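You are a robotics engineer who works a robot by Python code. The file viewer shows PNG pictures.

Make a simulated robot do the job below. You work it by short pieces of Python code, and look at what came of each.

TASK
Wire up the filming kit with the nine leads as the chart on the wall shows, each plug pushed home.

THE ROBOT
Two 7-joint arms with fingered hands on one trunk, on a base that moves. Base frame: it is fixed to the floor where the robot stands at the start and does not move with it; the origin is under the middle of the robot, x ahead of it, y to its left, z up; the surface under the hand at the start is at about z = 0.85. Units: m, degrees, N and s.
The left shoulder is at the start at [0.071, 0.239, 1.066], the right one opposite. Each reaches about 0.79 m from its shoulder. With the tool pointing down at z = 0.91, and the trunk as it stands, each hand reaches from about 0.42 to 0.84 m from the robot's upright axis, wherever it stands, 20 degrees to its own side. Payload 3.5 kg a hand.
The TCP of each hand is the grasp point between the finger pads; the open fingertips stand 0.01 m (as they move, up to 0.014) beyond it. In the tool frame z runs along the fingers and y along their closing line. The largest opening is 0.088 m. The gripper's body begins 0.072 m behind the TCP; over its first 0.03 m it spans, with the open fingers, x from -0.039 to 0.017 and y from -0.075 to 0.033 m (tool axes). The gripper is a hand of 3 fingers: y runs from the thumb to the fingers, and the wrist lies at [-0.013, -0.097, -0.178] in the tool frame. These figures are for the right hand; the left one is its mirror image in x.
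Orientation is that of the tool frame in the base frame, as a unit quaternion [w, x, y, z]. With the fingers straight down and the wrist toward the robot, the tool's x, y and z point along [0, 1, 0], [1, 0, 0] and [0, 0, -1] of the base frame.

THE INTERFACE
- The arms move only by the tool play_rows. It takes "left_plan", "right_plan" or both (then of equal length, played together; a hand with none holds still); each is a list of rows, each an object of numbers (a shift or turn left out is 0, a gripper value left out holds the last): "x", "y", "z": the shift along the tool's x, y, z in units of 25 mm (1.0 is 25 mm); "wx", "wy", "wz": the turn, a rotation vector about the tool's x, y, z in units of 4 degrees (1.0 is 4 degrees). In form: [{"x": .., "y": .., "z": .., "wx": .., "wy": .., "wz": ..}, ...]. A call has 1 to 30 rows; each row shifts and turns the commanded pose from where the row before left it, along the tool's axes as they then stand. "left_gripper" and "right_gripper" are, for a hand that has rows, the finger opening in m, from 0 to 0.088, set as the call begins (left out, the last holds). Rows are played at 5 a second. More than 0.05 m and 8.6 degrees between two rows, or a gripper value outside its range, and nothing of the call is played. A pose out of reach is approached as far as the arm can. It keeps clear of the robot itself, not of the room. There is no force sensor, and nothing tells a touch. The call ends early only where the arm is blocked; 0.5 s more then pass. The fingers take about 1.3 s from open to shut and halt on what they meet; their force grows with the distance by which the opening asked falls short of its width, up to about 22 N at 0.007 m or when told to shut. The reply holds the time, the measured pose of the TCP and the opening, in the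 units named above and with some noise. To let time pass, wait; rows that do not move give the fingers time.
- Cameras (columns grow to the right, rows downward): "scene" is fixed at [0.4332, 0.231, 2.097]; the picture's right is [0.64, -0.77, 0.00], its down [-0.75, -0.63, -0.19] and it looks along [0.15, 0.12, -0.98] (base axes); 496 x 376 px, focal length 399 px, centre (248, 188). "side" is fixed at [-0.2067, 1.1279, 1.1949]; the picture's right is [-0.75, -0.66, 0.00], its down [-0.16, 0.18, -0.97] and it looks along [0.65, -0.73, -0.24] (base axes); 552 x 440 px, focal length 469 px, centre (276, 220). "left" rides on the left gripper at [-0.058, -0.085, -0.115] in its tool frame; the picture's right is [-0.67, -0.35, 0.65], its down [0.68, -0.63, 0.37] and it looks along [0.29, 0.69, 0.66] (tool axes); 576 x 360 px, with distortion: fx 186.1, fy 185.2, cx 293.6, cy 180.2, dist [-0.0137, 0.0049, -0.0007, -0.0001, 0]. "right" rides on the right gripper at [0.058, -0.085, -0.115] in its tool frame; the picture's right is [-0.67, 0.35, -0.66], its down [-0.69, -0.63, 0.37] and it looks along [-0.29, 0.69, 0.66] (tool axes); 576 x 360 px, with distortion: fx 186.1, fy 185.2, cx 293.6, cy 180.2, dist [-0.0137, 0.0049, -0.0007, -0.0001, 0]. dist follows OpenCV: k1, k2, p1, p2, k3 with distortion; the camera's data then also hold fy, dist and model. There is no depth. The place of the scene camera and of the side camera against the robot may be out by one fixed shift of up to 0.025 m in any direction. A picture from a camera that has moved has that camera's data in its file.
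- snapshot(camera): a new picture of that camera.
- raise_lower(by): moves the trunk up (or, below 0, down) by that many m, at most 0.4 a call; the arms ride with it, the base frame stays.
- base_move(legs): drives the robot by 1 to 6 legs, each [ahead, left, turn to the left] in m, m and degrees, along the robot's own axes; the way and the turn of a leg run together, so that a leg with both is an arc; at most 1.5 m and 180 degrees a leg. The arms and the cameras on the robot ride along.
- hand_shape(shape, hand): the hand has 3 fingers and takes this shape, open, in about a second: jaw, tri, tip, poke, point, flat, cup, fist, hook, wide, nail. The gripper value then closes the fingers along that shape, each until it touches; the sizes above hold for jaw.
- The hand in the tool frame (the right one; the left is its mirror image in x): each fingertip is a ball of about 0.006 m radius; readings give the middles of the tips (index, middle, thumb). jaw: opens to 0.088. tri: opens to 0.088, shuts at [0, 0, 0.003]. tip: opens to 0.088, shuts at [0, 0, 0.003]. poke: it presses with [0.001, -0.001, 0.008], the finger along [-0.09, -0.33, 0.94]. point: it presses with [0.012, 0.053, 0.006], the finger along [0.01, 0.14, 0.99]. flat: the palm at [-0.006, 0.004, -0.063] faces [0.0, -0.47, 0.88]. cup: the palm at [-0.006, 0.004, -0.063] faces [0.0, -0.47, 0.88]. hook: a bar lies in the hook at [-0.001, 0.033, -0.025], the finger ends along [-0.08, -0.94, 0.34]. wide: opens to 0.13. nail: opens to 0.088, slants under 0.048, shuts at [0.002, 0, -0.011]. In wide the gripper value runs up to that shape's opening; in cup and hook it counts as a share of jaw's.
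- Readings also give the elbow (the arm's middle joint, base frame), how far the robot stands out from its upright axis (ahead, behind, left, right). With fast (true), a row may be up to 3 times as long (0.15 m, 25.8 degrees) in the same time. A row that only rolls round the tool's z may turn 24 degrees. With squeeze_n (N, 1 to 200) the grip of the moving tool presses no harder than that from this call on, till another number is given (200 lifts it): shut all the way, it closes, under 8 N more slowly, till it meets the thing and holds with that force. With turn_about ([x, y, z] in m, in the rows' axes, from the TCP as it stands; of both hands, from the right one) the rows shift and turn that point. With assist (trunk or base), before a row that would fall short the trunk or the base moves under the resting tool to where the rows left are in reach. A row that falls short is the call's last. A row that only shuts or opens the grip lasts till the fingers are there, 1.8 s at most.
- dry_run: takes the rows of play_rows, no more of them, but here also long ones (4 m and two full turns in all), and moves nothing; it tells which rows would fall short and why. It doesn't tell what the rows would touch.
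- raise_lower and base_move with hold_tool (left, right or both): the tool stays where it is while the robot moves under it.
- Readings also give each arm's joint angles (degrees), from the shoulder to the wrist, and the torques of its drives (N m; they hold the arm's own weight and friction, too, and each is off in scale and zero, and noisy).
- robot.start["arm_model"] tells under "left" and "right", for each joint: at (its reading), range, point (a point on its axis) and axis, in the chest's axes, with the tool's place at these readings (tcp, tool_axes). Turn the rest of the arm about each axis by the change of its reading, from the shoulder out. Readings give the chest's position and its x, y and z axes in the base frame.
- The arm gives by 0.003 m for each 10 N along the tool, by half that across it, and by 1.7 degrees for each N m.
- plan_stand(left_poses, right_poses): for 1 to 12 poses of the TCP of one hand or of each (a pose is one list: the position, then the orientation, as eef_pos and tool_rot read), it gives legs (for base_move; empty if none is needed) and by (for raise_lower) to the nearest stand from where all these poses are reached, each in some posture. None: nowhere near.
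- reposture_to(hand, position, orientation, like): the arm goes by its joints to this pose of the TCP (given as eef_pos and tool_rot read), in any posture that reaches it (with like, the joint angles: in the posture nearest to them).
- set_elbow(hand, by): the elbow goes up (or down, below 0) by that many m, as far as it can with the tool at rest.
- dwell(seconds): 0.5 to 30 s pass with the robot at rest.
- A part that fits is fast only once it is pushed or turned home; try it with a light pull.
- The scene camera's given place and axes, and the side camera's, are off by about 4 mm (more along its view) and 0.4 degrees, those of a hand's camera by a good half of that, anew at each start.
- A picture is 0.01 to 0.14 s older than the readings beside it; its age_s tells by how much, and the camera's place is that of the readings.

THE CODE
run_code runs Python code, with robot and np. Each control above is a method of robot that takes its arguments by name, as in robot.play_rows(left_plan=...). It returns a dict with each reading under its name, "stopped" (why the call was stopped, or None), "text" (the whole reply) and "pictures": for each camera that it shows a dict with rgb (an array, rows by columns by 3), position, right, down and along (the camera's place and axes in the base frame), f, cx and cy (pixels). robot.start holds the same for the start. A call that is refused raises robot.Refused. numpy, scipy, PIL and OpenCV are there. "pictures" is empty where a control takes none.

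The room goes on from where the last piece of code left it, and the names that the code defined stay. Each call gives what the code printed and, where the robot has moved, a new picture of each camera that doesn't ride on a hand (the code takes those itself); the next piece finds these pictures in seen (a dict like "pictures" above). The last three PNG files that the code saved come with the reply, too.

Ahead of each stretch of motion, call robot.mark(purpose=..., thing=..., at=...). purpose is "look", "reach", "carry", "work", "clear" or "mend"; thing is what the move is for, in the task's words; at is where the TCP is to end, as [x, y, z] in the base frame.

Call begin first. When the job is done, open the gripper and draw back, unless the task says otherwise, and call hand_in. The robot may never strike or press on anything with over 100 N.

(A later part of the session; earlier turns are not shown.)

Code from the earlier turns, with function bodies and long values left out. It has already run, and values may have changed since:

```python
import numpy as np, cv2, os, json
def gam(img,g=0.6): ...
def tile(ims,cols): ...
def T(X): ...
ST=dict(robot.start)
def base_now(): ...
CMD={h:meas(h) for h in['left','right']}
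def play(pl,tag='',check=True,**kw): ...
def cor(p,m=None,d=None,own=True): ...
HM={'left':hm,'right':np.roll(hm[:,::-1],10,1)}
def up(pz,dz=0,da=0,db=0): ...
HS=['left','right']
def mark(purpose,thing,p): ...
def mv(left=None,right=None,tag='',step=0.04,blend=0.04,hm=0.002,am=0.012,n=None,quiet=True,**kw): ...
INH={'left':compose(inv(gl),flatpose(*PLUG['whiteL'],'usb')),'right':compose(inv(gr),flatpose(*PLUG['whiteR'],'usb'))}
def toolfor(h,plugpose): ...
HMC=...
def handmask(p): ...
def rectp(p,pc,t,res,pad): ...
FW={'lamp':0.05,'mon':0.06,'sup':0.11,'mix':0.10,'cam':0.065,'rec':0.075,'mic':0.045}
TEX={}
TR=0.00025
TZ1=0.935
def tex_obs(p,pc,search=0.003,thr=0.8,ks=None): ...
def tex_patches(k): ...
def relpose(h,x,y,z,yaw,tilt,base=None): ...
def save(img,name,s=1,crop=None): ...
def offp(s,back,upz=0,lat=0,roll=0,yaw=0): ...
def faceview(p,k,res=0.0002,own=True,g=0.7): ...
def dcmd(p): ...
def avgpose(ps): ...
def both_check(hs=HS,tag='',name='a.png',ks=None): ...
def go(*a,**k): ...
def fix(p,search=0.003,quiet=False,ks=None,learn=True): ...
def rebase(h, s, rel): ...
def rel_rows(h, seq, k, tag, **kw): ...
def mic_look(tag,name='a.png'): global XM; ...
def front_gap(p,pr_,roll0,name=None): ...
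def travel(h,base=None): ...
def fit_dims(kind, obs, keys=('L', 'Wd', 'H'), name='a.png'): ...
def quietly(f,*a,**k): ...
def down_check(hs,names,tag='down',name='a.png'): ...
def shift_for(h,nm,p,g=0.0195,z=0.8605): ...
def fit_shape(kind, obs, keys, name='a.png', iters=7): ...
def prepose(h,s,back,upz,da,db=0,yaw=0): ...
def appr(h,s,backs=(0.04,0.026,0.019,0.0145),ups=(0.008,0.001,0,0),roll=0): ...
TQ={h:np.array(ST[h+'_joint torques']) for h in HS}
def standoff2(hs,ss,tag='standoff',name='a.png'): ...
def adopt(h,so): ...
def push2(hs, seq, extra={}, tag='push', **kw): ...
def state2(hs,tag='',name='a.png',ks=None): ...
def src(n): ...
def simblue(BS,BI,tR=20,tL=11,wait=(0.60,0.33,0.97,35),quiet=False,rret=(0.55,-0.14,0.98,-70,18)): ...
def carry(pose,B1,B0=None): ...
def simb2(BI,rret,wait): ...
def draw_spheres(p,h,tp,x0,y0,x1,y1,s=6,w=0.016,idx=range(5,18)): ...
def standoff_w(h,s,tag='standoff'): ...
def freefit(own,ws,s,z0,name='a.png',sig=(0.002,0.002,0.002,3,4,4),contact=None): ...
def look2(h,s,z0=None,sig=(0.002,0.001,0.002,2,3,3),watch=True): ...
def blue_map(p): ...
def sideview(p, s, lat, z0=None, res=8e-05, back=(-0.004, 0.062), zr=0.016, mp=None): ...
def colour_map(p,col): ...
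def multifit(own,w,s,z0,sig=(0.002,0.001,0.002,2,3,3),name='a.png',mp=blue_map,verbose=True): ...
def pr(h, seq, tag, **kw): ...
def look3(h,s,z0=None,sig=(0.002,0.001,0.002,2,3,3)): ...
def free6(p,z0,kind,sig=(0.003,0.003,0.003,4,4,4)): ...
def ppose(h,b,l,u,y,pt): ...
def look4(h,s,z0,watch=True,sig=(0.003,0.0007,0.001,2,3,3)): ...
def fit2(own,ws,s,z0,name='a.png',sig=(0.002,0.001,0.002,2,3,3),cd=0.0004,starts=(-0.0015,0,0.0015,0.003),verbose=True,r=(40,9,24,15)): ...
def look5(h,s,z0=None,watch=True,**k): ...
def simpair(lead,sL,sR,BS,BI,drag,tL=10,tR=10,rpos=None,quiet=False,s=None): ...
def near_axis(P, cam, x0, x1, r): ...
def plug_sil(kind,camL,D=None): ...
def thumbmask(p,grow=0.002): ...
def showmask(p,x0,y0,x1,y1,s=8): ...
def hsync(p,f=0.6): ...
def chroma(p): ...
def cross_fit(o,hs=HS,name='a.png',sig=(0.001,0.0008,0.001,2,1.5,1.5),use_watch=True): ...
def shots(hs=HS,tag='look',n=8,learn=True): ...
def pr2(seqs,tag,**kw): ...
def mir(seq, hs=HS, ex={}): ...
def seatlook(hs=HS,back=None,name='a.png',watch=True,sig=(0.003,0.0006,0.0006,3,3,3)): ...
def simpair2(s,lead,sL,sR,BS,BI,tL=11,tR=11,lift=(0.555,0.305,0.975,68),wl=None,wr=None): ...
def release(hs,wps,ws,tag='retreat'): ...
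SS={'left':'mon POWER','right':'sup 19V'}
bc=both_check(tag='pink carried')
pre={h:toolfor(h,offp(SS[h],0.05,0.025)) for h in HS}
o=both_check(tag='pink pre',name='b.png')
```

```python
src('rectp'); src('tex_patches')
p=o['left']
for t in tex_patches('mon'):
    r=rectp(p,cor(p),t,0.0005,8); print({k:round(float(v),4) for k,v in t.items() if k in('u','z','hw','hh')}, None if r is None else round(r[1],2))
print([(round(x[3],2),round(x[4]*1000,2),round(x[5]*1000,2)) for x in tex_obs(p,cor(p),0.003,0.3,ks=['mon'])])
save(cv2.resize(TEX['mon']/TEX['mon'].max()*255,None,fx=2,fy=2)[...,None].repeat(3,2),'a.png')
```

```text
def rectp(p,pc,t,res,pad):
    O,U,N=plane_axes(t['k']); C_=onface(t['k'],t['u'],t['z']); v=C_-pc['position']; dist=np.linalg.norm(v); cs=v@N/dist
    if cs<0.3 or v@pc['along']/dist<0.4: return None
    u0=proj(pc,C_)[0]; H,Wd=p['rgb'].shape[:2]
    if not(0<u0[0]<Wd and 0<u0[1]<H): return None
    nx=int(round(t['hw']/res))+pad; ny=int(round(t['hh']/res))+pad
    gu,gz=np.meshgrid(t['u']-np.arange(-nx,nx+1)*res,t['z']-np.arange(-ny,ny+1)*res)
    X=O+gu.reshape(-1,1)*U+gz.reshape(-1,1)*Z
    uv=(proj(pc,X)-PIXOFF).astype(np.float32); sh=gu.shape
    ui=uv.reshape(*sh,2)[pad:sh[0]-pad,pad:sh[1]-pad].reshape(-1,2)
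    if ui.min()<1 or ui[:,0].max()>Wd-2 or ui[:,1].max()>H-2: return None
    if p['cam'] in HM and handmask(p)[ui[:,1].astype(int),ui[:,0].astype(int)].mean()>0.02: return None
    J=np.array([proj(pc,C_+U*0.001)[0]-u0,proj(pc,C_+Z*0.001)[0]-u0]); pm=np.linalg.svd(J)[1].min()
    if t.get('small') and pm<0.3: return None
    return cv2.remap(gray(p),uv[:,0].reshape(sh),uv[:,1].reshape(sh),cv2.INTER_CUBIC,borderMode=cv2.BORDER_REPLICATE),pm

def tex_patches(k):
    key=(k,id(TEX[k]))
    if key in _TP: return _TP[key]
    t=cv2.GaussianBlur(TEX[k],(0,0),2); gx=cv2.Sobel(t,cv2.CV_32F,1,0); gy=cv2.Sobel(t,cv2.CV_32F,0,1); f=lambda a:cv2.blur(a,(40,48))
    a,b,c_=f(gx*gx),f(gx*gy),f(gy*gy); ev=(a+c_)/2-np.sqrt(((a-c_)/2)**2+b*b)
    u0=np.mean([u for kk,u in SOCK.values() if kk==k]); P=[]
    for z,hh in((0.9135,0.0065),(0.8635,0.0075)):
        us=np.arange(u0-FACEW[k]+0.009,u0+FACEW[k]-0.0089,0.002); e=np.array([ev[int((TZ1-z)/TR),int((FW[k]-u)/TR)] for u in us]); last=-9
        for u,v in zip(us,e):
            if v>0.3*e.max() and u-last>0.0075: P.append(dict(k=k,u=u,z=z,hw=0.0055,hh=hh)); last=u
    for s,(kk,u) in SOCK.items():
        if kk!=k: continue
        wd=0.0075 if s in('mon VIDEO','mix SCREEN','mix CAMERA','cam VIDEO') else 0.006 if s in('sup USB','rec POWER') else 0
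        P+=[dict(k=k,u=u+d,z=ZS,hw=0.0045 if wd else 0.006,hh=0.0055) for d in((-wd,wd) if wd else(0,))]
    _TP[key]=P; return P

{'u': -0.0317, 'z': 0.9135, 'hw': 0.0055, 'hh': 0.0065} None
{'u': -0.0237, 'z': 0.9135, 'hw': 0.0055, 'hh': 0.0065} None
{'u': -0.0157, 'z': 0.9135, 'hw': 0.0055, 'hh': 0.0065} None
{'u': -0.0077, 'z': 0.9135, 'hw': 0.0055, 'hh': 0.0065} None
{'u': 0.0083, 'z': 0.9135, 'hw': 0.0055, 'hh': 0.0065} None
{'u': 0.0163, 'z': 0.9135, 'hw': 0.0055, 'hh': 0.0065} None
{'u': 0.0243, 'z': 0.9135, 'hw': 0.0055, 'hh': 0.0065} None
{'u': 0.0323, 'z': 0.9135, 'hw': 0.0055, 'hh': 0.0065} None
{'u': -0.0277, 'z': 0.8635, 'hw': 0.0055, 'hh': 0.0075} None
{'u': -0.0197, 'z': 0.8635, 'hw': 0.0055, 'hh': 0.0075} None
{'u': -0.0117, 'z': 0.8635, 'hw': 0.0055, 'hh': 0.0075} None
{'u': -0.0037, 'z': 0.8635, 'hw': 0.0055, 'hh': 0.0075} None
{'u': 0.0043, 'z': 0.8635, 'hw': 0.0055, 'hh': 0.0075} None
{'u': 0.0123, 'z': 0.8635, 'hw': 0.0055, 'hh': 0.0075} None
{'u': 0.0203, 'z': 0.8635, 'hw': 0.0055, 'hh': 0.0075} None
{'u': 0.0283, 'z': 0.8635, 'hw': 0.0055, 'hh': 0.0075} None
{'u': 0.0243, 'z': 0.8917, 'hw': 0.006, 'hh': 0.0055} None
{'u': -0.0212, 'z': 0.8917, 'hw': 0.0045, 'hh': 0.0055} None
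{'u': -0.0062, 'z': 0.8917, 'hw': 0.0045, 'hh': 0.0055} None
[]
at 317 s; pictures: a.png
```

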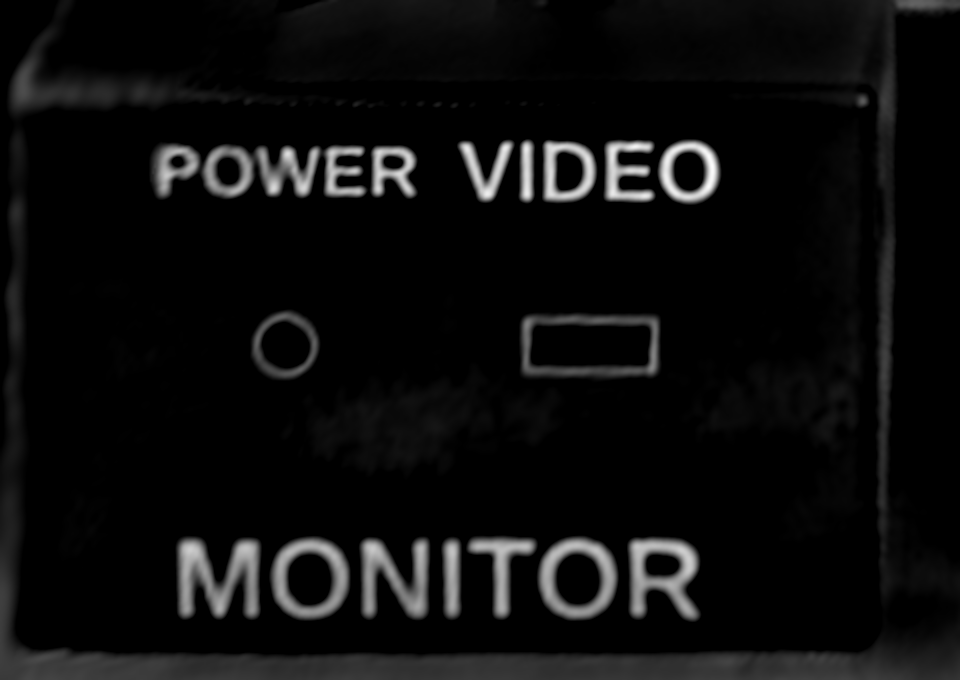

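```python
src('handmask'); src('thumbmask')
p=o['left']; q=o['right']
ims=[]
for x in (p,q):
    im=gam(x).copy(); im[handmask(x)>0]*=np.array([1,0.5,0.5]); im[thumbmask(x,0.001)>0]*=np.array([0.6,0.6,1.3]); ims.append(cv2.resize(im,None,fx=2,fy=2))
save(tile(ims,1),'a.png')
```

```text
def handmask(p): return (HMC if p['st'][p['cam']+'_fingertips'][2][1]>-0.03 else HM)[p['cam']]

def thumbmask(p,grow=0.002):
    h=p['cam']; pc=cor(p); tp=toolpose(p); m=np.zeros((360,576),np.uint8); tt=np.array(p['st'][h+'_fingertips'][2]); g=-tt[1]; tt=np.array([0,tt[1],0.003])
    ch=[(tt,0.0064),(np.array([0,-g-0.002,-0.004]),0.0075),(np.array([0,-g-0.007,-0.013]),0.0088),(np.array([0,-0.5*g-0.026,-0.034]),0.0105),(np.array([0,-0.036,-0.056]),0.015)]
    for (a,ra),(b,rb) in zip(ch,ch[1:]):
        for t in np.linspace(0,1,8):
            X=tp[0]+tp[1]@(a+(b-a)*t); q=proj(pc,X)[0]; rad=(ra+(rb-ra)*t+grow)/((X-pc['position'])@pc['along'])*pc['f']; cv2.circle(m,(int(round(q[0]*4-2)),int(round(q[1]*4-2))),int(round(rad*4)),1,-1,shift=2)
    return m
at 317 s; pictures: a.png
```

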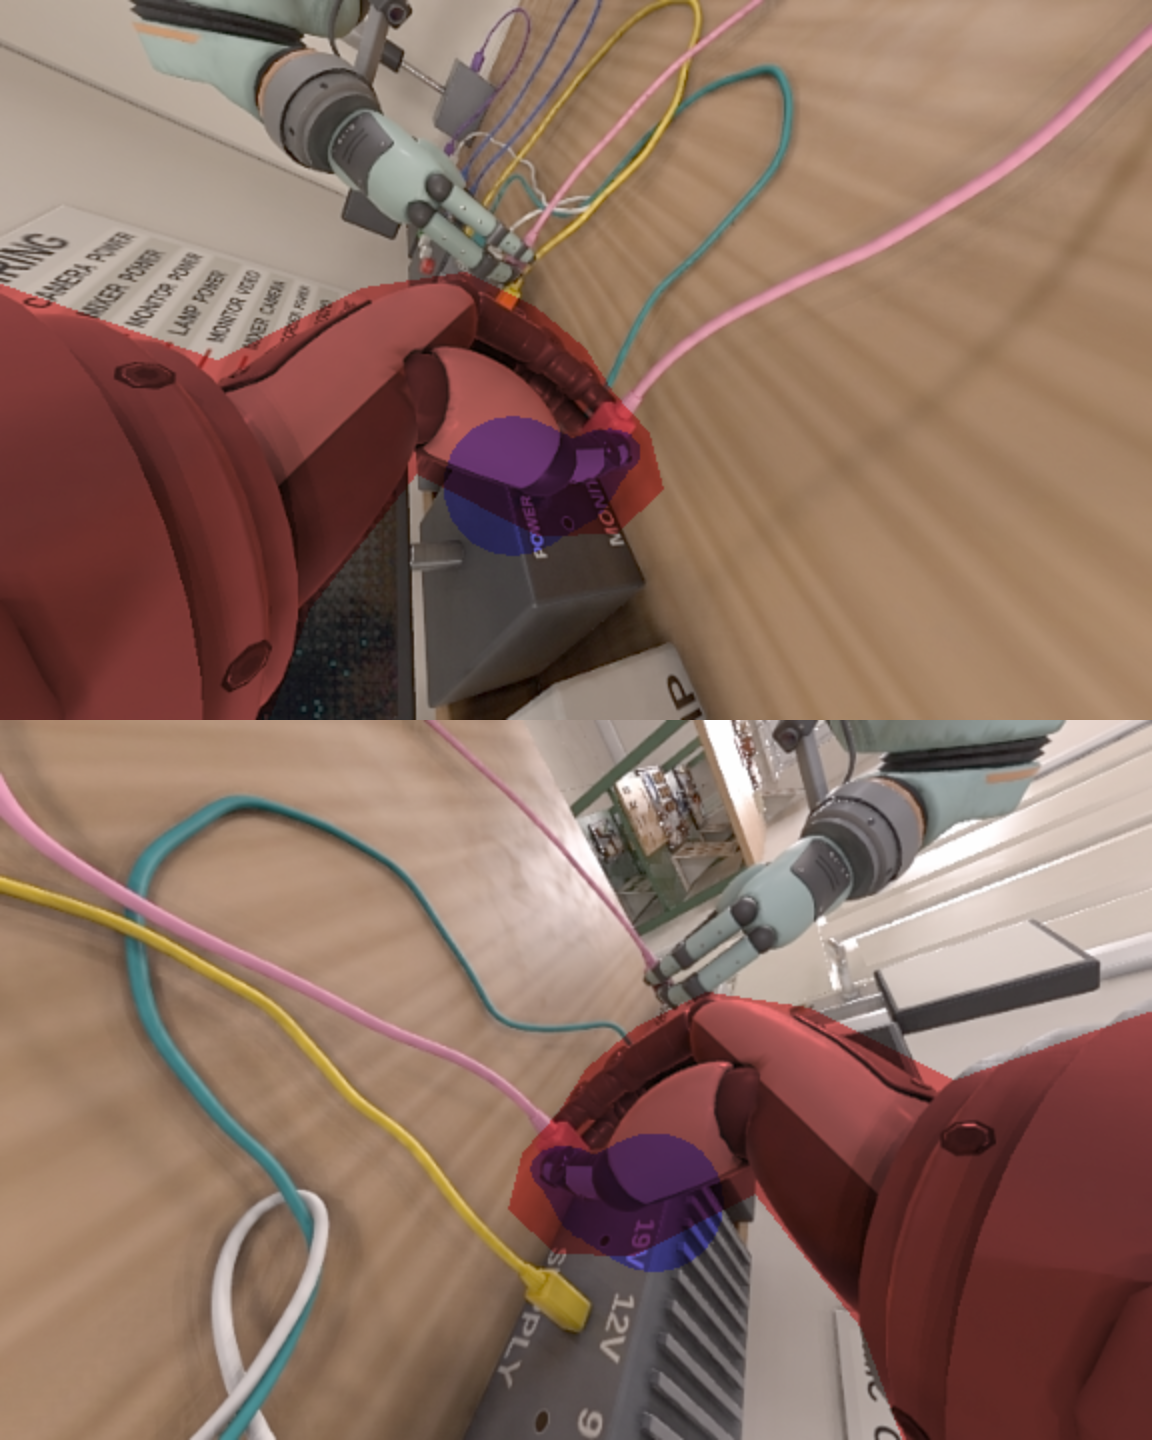

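```python
HMT={}
for h,poly in (('left',[(210,232),(240,242),(266,252),(286,249),(306,240),(322,234),(326,215),(360,215),(360,300),(210,300)]),('right',[(376,229),(350,242),(320,252),(298,247),(276,240),(263,233),(260,215),(230,215),(230,300),(376,300)])):
    m=HMC[h].astype(np.uint8).copy(); cv2.fillPoly(m,[np.array(poly,np.int32)],0); HMT[h]=m.astype(HMC[h].dtype)
def handmask(p):
    y=p['st'][p['cam']+'_fingertips'][2][1]
    return (HMT if y>-0.0145 else HMC if y>-0.03 else HM)[p['cam']]
ims=[]
for h in HS:
    x=o[h]; x['learnt']=False; fix(x); dcmd(x)
    im=gam(x).copy(); im[handmask(x)>0]*=np.array([1,0.5,0.5]); ims.append(cv2.resize(im[150:320,180:420],None,fx=3,fy=3))
save(tile(ims,2),'b.png')
cf=cross_fit(o)
```

```text
fix 276 left pink pre {'mon': 6, 'lamp': 1} med 0.21 max 0.36 [ 1.1  1.2 -0.8] [ 0.02  0.06 -0.02] sd 0.29
 tool minus cmd [ 0.24 -0.78  0.48] [0.15 0.26 0.05]
 fix 277 right pink pre {'sup': 12} med 0.07 max 0.30 [-0.2  0.6  1.2] [ 0.09  0.04 -0.04] sd 0.25
 tool minus cmd [-0.57 -1.3  -0.32] [0.11 0.1  0.11]
left mon POWER
 in socket frame: face [-49.4  -1.   25.6] tip [-40.3  -1.   25.6] mm, turn(roll,pitch,yaw) [ 0.6 -0.3 -0.1]
  med 0.14 n 50 sd [0.45 0.56 0.6 ] [1.9 1.2 0.9] cams differ [0. 0. 0.] tips [[-24.7, -10.1, -1.2], [-10.6, -10.0, 1.2], [-19.5, 11.8, 0.4]]
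 in socket frame: face [-49.5  -0.7  25.8] tip [-40.4  -0.7  25.9] mm, turn(roll,pitch,yaw) [ 0.1 -0.5  0.1]
  med 0.17 n 94 sd [0.24 0.33 0.31] [1.9 0.4 0.5] cams differ [-0.1  0.1 -0. ] tips [[-24.6, -10.2, -1.4], [-10.5, -10.2, 0.9], [-19.3, 11.7, 0.3]]
right sup 19V
 in socket frame: face [-50.8  -1.2  25.2] tip [-41.7  -1.   25.2] mm, turn(roll,pitch,yaw) [0.3 0.  1.3]
  med 0.12 n 46 sd [0.5  0.56 0.62] [2.  1.2 0.9] cams differ [0. 0. 0.] tips [[-25.4, 9.9, -3.4], [-10.7, 9.0, 0.4], [-19.8, -11.0, -0.1]]
 in socket frame: face [-49.6  -0.1  24. ] tip [-40.5   0.   24.2] mm, turn(roll,pitch,yaw) [ 0.5 -1.1  0.6]
  med 0.15 n 101 sd [0.26 0.31 0.3 ] [1.9 0.4 0.5] cams differ [ 0.3  0.2 -0.2] tips [[-26.6, 8.4, -1.8], [-11.9, 7.7, 1.8], [-20.8, -12.4, 1.6]]
at 317 s; pictures: b.png, a.png
```

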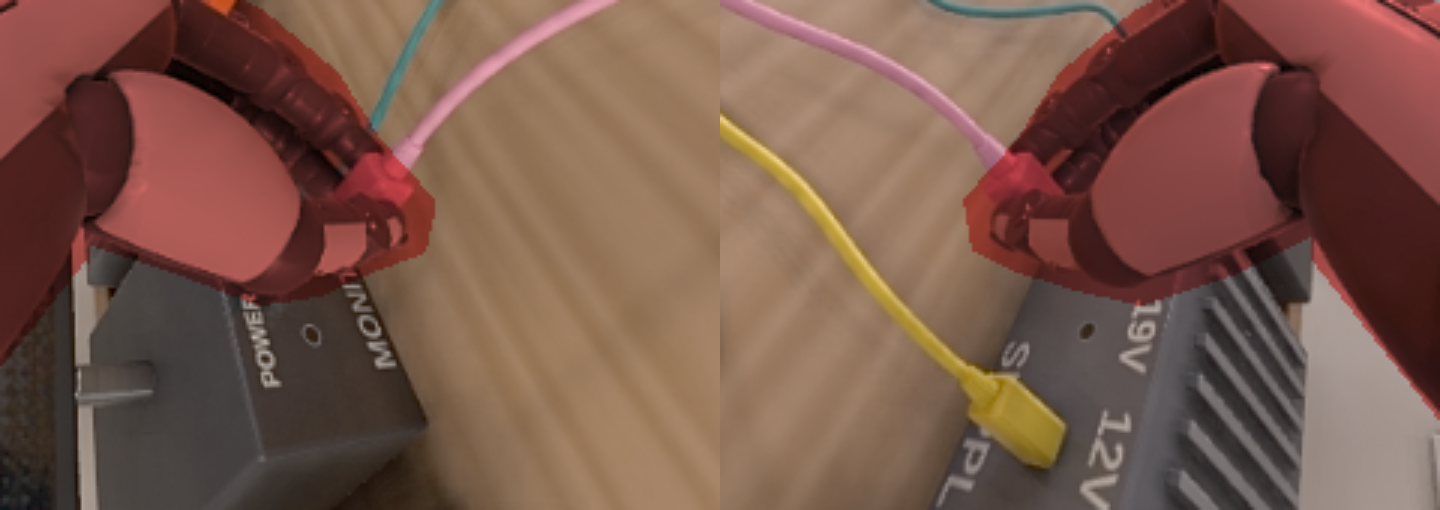

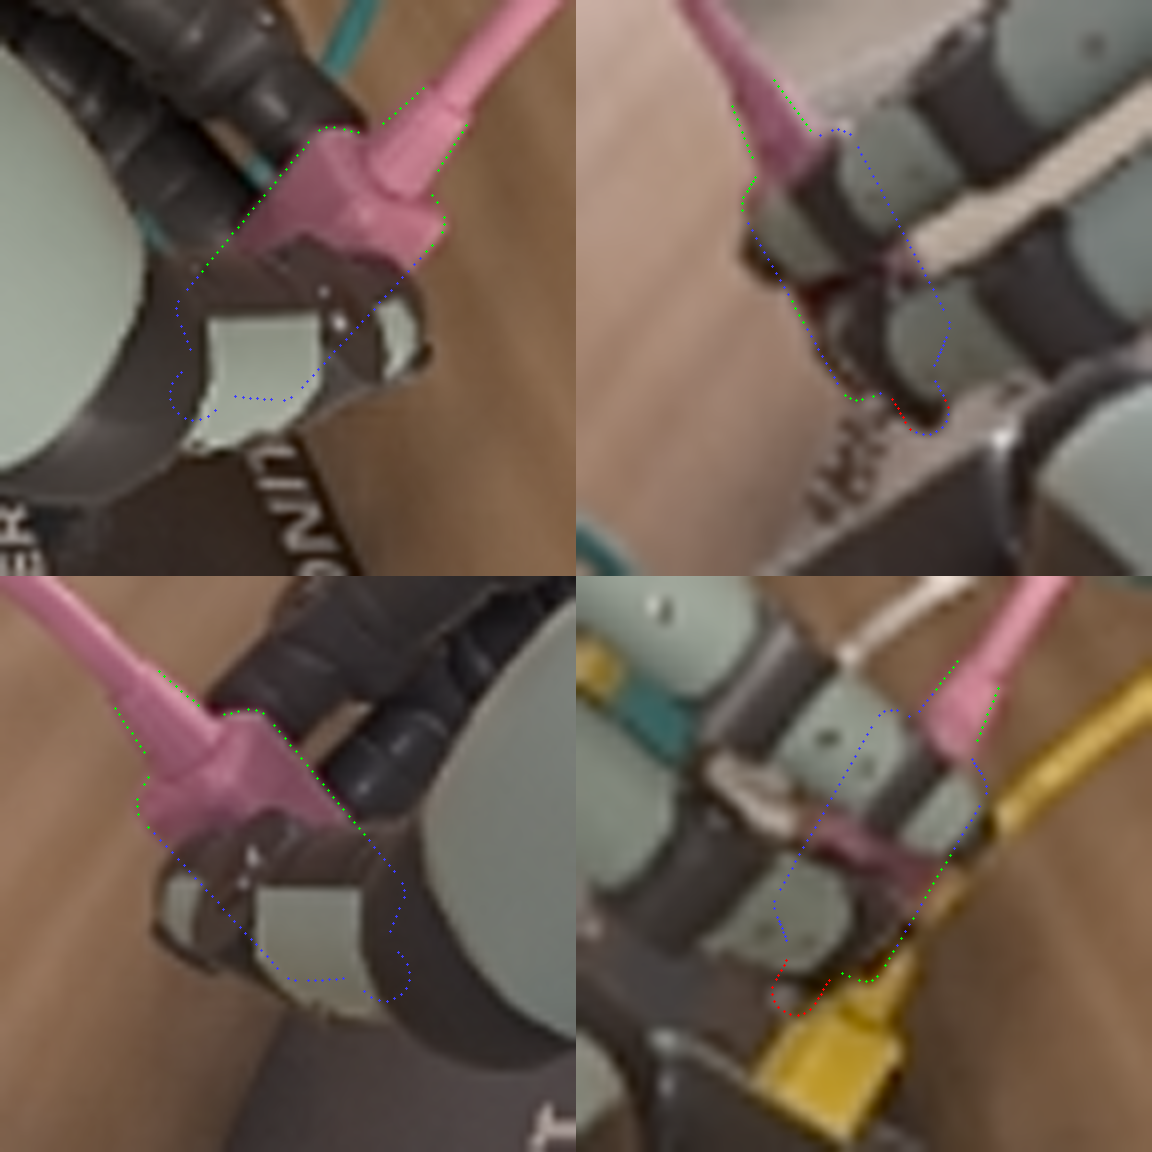

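```python
INH['left']=avgpose([cf['left'][0]]+[cf['left'][1]]*3)
INH['right']=avgpose([cf['right'][0]]*2+[cf['right'][1]]*3)
for h in HS: hsync(o[h],0.7)
ap={h:appr(h,SS[h],(0.034,0.024,0.018,0.0135),(0.007,0.001,0,0)) for h in HS}
mark('carry','the pink plugs to MONITOR POWER and SUPPLY 19V',ap['left'][-1][0])
play(ap,'mouth')
for h in HS: TQ[h]=np.array(ST[h+'_joint torques'])
o=shots(); cf=cross_fit(o)
```

```text
mouth left at [0.7289 0.5566 0.8957] err mm [-0.8 -1.   1.6] deg [-0.43 -0.43  0.06] w 0.01
  mouth right at [0.7285 0.3927 0.8949] err mm [0.  0.3 0.3] deg [-0.16 -0.21 -0.02] w 0.0064
 fix 278 left look {'lamp': 1} med 0.02 max 0.02 [ 0.7  1.5 -1.5] [0.01 0.03 0.01] sd 0.76
 fix 279 right look {'sup': 8} med 0.07 max 0.44 [-1.4  1.   0.6] [0.06 0.04 0.02] sd 0.25
 tool minus cmd [ 0.2   0.02 -0.37] [-0.3  -0.34  0.06]
 tool minus cmd [-0.31 -0.83  0.91] [-0.13 -0.1   0.07]
left mon POWER
 in socket frame: face [-13.3  -0.1  -0.1] tip [-4.2  0.  -0.1] mm, turn(roll,pitch,yaw) [-0.1 -0.1  0.5]
  med 0.08 n 50 sd [0.43 0.55 0.59] [1.9 1.1 0.9] cams differ [0. 0. 0.] tips [[-24.6, -9.9, -1.6], [-10.5, -10.1, 0.5], [-19.2, 11.4, 0.4]]
 in socket frame: face [-13.9   0.6   0.5] tip [-4.8  0.6  0.4] mm, turn(roll,pitch,yaw) [-0.3  0.4  0.4]
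  med 0.15 n 90 sd [0.23 0.34 0.34] [1.9 0.5 0.5] cams differ [-0.3  0.2  0. ] tips [[-24.0, -10.6, -2.4], [-9.9, -10.8, -0.2], [-18.7, 10.7, -0.4]]
right sup 19V
 in socket frame: face [-14.   -0.9   1. ] tip [-4.9 -0.9  1. ] mm, turn(roll,pitch,yaw) [0.2 0.1 0.1]
  med 0.09 n 48 sd [0.47 0.56 0.62] [1.9 1.2 0.9] cams differ [0. 0. 0.] tips [[-26.0, 9.1, -2.6], [-11.3, 8.3, 1.1], [-20.2, -11.7, 0.8]]
 in socket frame: face [-13.5  -0.3   0.3] tip [-4.4 -0.4  0.5] mm, turn(roll,pitch,yaw) [-0.1 -0.8 -0.6]
  med 0.20 n 108 sd [0.25 0.32 0.33] [1.9 0.5 0.5] cams differ [-0.3  0.1 -0.4] tips [[-26.6, 8.2, -1.5], [-11.8, 7.6, 2.0], [-20.5, -12.5, 1.8]]
at 318 s; pictures: scene, side, a.png
```

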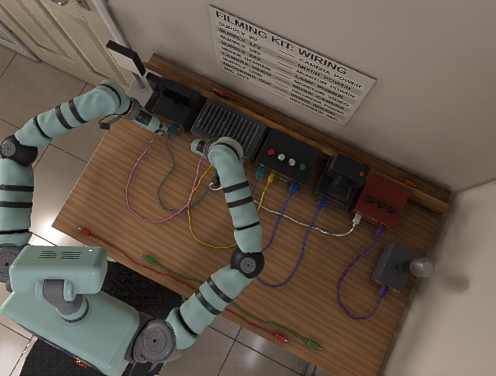

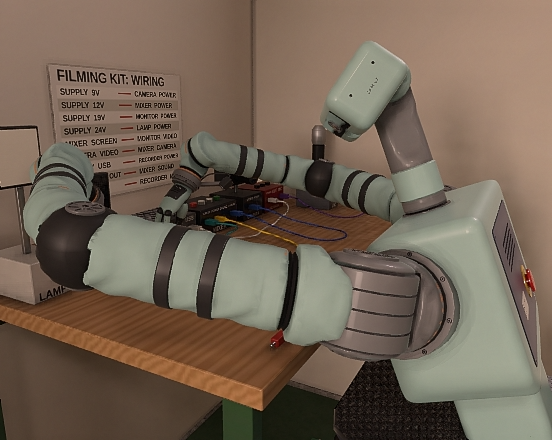

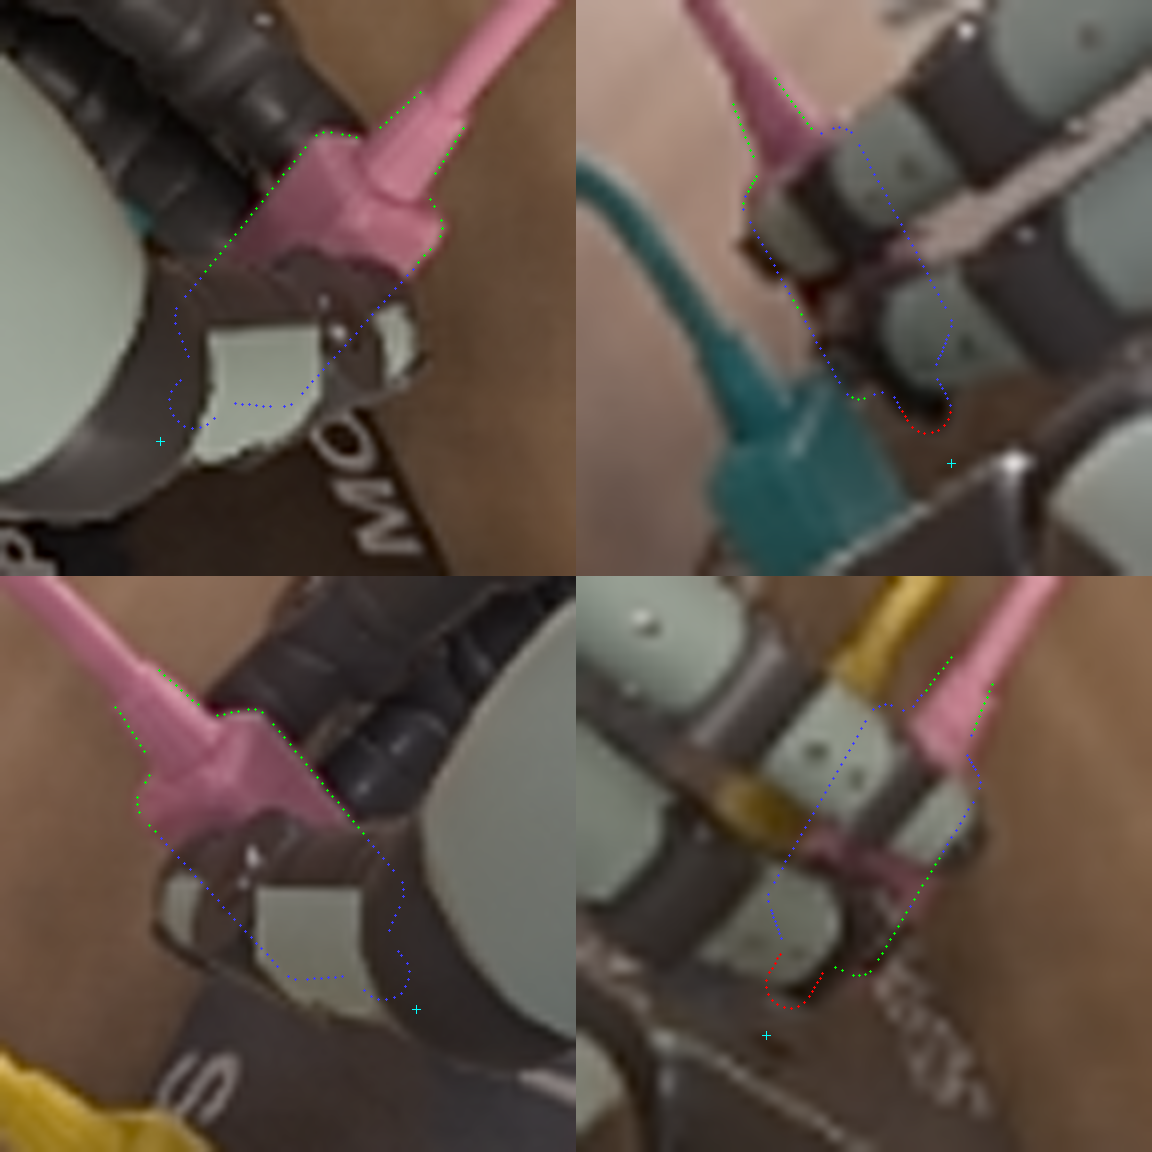

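```python
p=o['left']; print(p['st']['left_fingertips'], p['st']['left_width'])
im=gam(p).copy(); im[handmask(p)>0]*=np.array([1,0.7,0.7])
a_=faceview(p,'mon',0.00015); 
t=cv2.resize(TEX['mon']/TEX['mon'].max()*255,(a_.shape[1],a_.shape[0]))
b_=a_.astype(float).copy(); b_[...,0]=np.clip(b_[...,0]*0.7+t*0.8,0,255)
save(tile([cv2.resize(im,None,fx=1.5,fy=1.5),b_,faceview(p,'sup',0.0003),faceview(p,'lamp',0.0002)],2),'a.png')
print(TZ1,TR,FW)
```

```text
[[-0.0049, 0.0105, 0.003], [0.0094, 0.0106, 0.0034], [0.0006, -0.0108, 0.0019]] 0.01
0.935 0.00025 {'lamp': 0.05, 'mon': 0.06, 'sup': 0.11, 'mix': 0.1, 'cam': 0.065, 'rec': 0.075, 'mic': 0.045}
at 318 s; pictures: a.png
```

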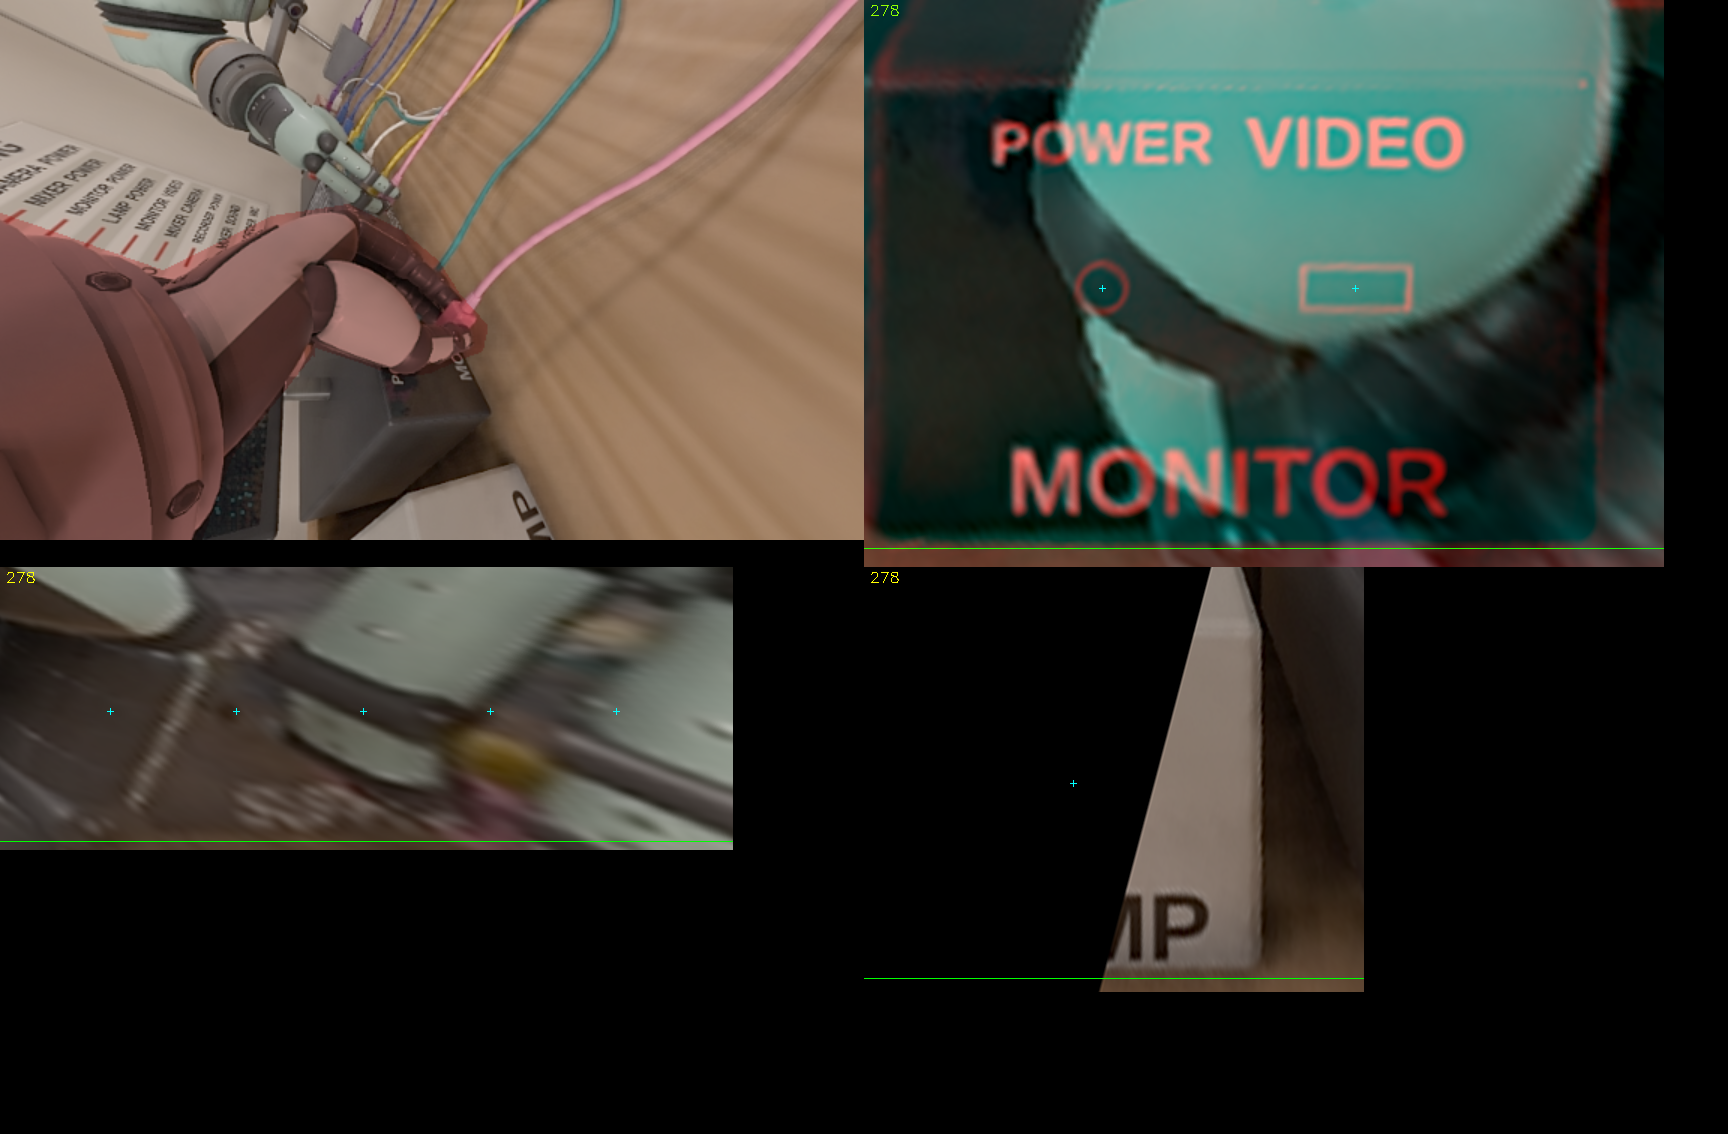

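```python
P_=tex_patches('mon')
P_+=[dict(k='mon',u=0.0335,z=0.8632,hw=0.0058,hh=0.007),dict(k='mon',u=0.0385,z=0.9135,hw=0.0035,hh=0.0055),dict(k='mon',u=0.037,z=0.8632,hw=0.004,hh=0.007)]
p['learnt']=False; fix(p); dcmd(p)
print([(x[0],np.round(T(x[1]),3).tolist(),round(x[3],2),round(x[4]*1000,2),round(x[5]*1000,2)) for x in tex_obs(p,cor(p),0.0015,0.5)])
cf=cross_fit(o)
```

```text
fix 278 left look {'mon': 2, 'lamp': 1} med 0.15 max 0.15 [ 0.5  1.6 -1.4] [ 0.05  0.03 -0.04] sd 0.33
 tool minus cmd [-0.13  0.05 -0.3 ] [-0.26 -0.35  0.01]
[('lamp', [0.763, 0.626, 0.864], np.float32(0.9), np.float64(-0.02), np.float64(-0.18)), ('lamp', [0.763, 0.634, 0.864], np.float32(0.76), np.float64(0.19), np.float64(-0.3)), ('mon', [0.763, 0.566, 0.863], np.float32(0.97), np.float64(0.13), np.float64(0.2)), ('mon', [0.763, 0.57, 0.863], np.float32(0.98), np.float64(-0.0), np.float64(0.1))]
left mon POWER
 in socket frame: face [-13.7  -0.1  -0.1] tip [-4.6  0.  -0.1] mm, turn(roll,pitch,yaw) [-0.1 -0.1  0.5]
  med 0.08 n 50 sd [0.43 0.55 0.59] [1.9 1.1 0.9] cams differ [0. 0. 0.] tips [[-24.6, -9.9, -1.6], [-10.5, -10.1, 0.5], [-19.2, 11.4, 0.4]]
 in socket frame: face [-14.1   0.4   0.4] tip [-5.   0.4  0.3] mm, turn(roll,pitch,yaw) [-0.3  0.5  0.2]
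  med 0.15 n 96 sd [0.23 0.33 0.32] [1.9 0.4 0.5] cams differ [-0.2  0.1  0. ] tips [[-24.1, -10.5, -2.3], [-10.0, -10.6, -0.1], [-18.8, 10.8, -0.2]]
right sup 19V
 in socket frame: face [-14.   -0.9   1. ] tip [-4.9 -0.9  1. ] mm, turn(roll,pitch,yaw) [0.2 0.1 0.1]
  med 0.09 n 48 sd [0.47 0.56 0.62] [1.9 1.2 0.9] cams differ [0. 0. 0.] tips [[-26.0, 9.1, -2.6], [-11.3, 8.3, 1.1], [-20.2, -11.7, 0.8]]
 in socket frame: face [-13.6  -0.   -0.1] tip [-4.5 -0.  -0.1] mm, turn(roll,pitch,yaw) [0.  0.2 0.1]
  med 0.18 n 106 sd [0.26 0.32 0.31] [1.9 0.4 0.5] cams differ [-0.5  0.1 -0.7] tips [[-26.3, 8.2, -1.6], [-11.7, 7.4, 2.2], [-20.6, -12.6, 1.9]]
at 318 s; pictures: a.png
```

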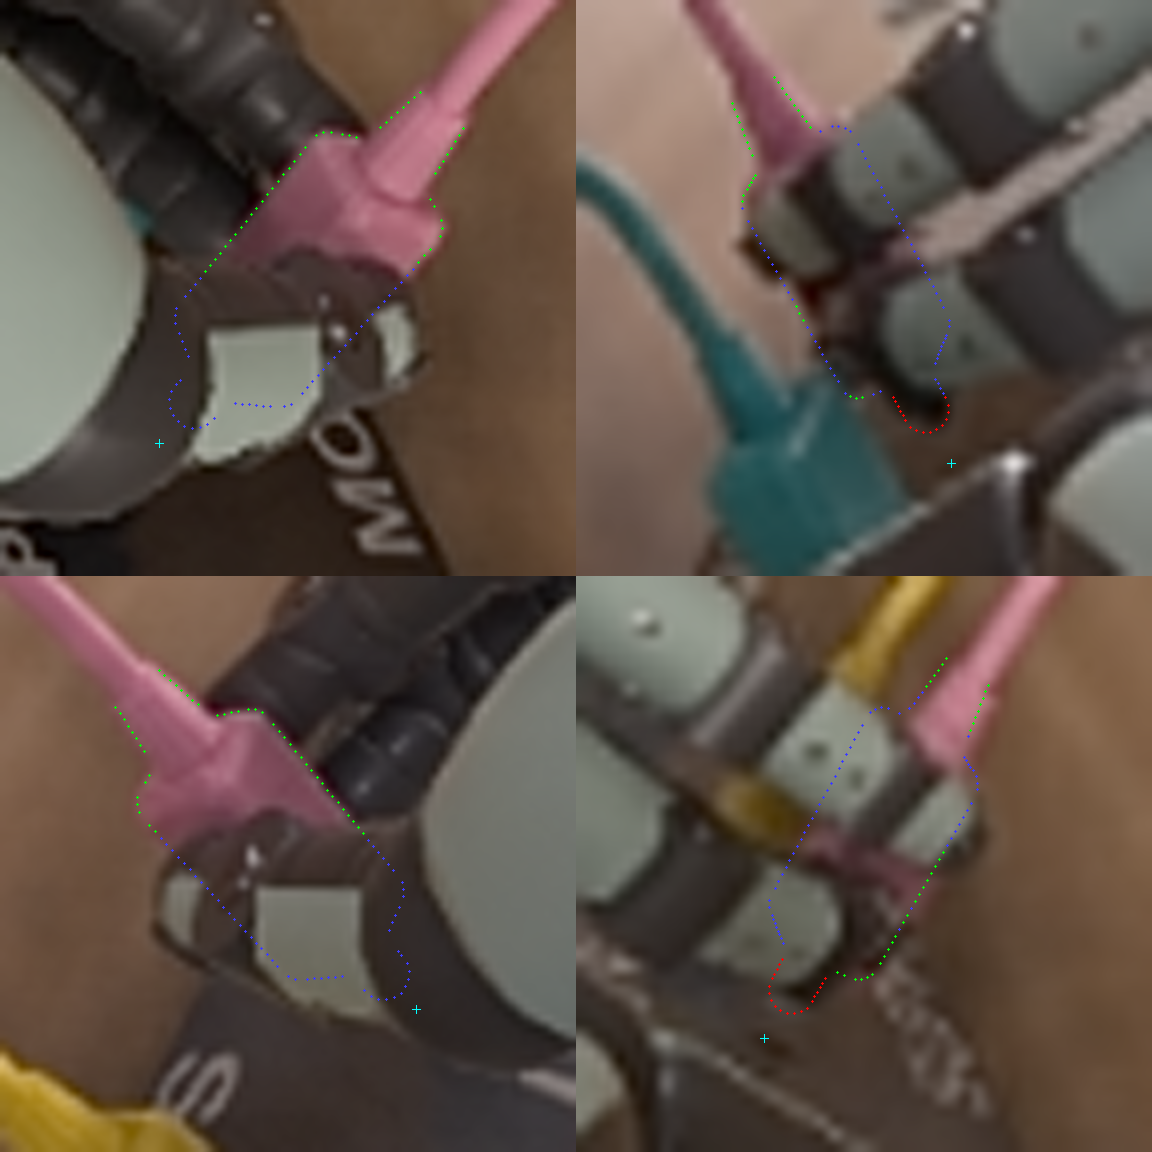

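```python
INH['left']=avgpose([cf['left'][0]]+[cf['left'][1]]*2)
INH['right']=avgpose([cf['right'][0]]+[cf['right'][1]]*1)
for h in HS: hsync(o[h],0.7)
mark('work','push the pink plugs into MONITOR POWER and SUPPLY 19V',ppose('left',0,0,0,0,0)[0])
pr2(mir([(12.3,0,0,0,0),(10.6,0,0,0,0),(8.8,0,0,0,0),(6.8,0,0,0,0),(4.6,0,0,0,0)]),'feed')
sl=seatlook()
```

```text
feed left at [0.7377 0.5563 0.896 ] err mm [-1.1 -1.2  2.6] deg [-0.03 -0.04 -0.34] w 0.0088
  feed right at [0.7362 0.3923 0.8952] err mm [-1.2  0.1  0.2] deg [0.21 0.16 0.14] w 0.0065
 fix 280 left look {'mon': 1, 'lamp': 1} med 0.13 max 0.17 [ 0.7  1.5 -2. ] [ 0.03  0.03 -0.03] sd 0.38
 fix 281 right look {'sup': 9, 'mon': 1} med 0.07 max 0.51 [-0.5  0.1 -0. ] [ 0.08 -0.01  0.06] sd 0.20
 tool minus cmd [-0.57  0.39  0.22] [-0.09 -0.11 -0.4 ]
 tool minus cmd [-2.09 -0.52  1.16] [0.27 0.17 0.3 ]
left mon POWER force [ 3.8  0.4 -0.3] w 0.0088 rigid back 5.2
 in socket frame: face [-6.1 -0.  -0. ] tip [ 3.1 -0.   0.1] mm, turn(roll,pitch,yaw) [ 0.6 -0.7  0.1]
  med 0.16 n 48 sd [0.53 0.43 0.45] [2.7 2.  1.6] cams differ [0. 0. 0.] tips [[-24.4, -9.3, -1.3], [-9.3, -10.1, 0.6], [-19.8, 10.5, -0.2]]
 in socket frame: face [-6.4  0.2  0.2] tip [2.7 0.1 0.2] mm, turn(roll,pitch,yaw) [ 0.8  0.2 -0.7]
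  med 0.18 n 88 sd [0.23 0.33 0.31] [2.6 0.5 0.6] cams differ [-0.   0.1  0.2] tips [[-23.9, -9.8, -1.9], [-8.8, -10.4, 0.2], [-19.6, 10.0, -0.8]]
right sup 19V force [ 4.3 -1.1  0.1] w 0.0065 rigid back 6.7
 in socket frame: face [-7.5  0.4  0.5] tip [1.6 0.6 0.3] mm, turn(roll,pitch,yaw) [0.3 1.5 1.7]
  med 0.12 n 50 sd [0.64 0.43 0.46] [2.7 2.1 1.6] cams differ [0. 0. 0.] tips [[-25.1, 8.5, -2.1], [-9.2, 9.6, 0.9], [-21.6, -11.6, 1.7]]
 in socket frame: face [-7.3  0.8  0.1] tip [ 1.8  1.  -0.1] mm, turn(roll,pitch,yaw) [0.1 1.  1.5]
  med 0.16 n 101 sd [0.25 0.29 0.28] [2.6 0.4 0.5] cams differ [-0.3  0.1 -0.5] tips [[-25.4, 8.0, -1.4], [-9.5, 9.2, 1.4], [-21.8, -12.1, 2.3]]
at 320 s; pictures: scene, side, a.png
```

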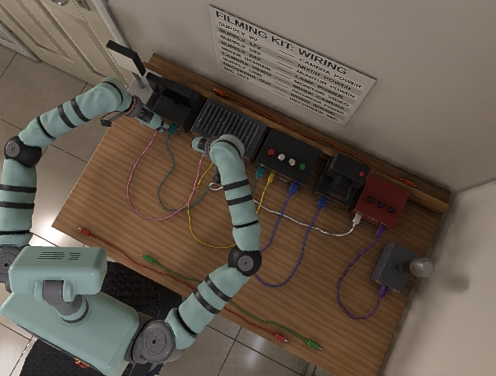

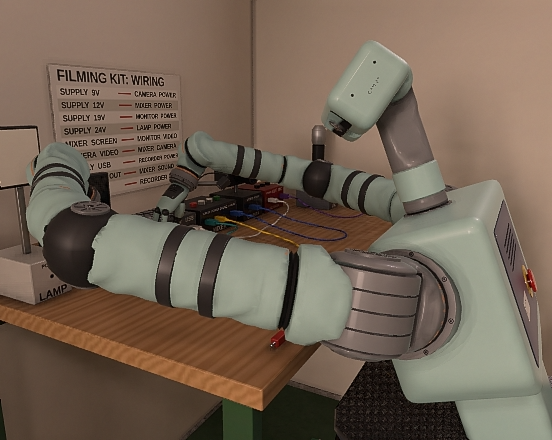

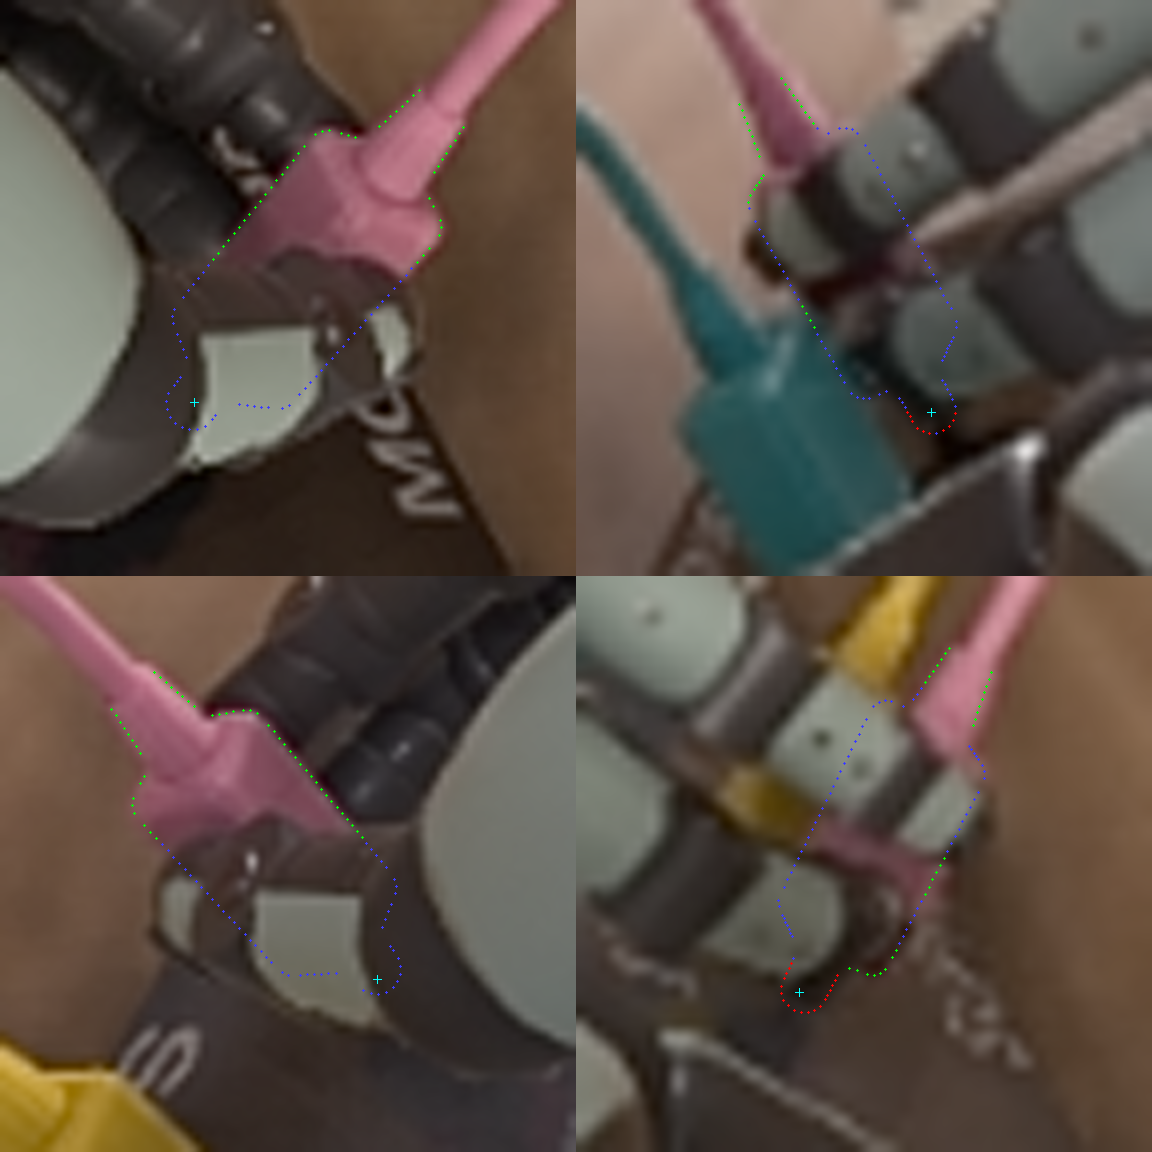

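```python
pr2(mir([(2.8,.5,-.5,0,0),(.6,.9,-.9,-.3,-.5),(-1.6,1.3,-1.3,-.5,-1),(-3.6,1.6,-1.6,-.7,-1.3)]),'push',squeeze_n=17,left_gripper=0.0,right_gripper=0.0)
sl=seatlook()
```

```text
push left at [0.7441 0.5568 0.8945] err mm [-2.9 -2.5  3.1] deg [ 0.14  0.19 -0.19] w 0.0078
  push right at [0.7423 0.3927 0.8935] err mm [-3.2  2.3  0.6] deg [0.32 0.17 0.06] w 0.0067
 fix 282 left look {'mon': 1, 'lamp': 1} med 0.10 max 0.11 [ 0.8 -0.1 -1. ] [-0.   -0.   -0.05] sd 0.36
 fix 283 right look {'sup': 9, 'mon': 3} med 0.12 max 0.46 [-1.3  0.2  0.6] [0.16 0.04 0.09] sd 0.18
 tool minus cmd [-2.23 -1.28  1.35] [ 0.21  0.26 -0.2 ]
 tool minus cmd [-2.96  1.01  1.42] [0.41 0.19 0.16]
left mon POWER force [ 9.   3.3 -0.7] w 0.0078 rigid back -1.4
 in socket frame: face [-1.8 -0.  -0.1] tip [7.3 0.1 0.1] mm, turn(roll,pitch,yaw) [ 0.4 -1.4  0.7]
  med 0.10 n 53 sd [0.48 0.42 0.44] [2.7 1.8 1.5] cams differ [0. 0. 0.] tips [[-21.2, -9.0, -1.7], [-6.0, -10.2, -1.6], [-18.1, 10.1, -1.1]]
 in socket frame: face [-1.7  0.1  0.1] tip [7.4 0.4 0.4] mm, turn(roll,pitch,yaw) [ 0.7 -2.4  1.5]
  med 0.16 n 94 sd [0.21 0.36 0.37] [2.6 0.7 0.7] cams differ [-0.1  0.1  0.1] tips [[-21.4, -8.8, -1.5], [-6.2, -10.3, -1.6], [-18.0, 10.2, -1.0]]
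right sup 19V force [ 7.2 -2.8  0.3] w 0.0067 rigid back -0.6
 in socket frame: face [-2.   0.2  0.2] tip [7.  0.6 0.5] mm, turn(roll,pitch,yaw) [ 0.1 -2.1  2.7]
  med 0.07 n 52 sd [0.6  0.43 0.46] [2.8 2.1 1.6] cams differ [0. 0. 0.] tips [[-23.8, 9.1, -0.9], [-9.4, 8.3, 1.0], [-19.9, -11.3, 1.8]]
 in socket frame: face [-1.5  0.1  0.6] tip [7.6 0.1 1.5] mm, turn(roll,pitch,yaw) [ 0.1 -5.6  0.2]
  med 0.12 n 107 sd [0.24 0.3  0.3 ] [2.7 0.4 0.5] cams differ [-0.1 -0.1  0. ] tips [[-24.8, 8.2, 0.2], [-10.3, 8.1, 1.3], [-19.8, -12.0, 2.6]]
at 321 s; pictures: scene, side, a.png
```

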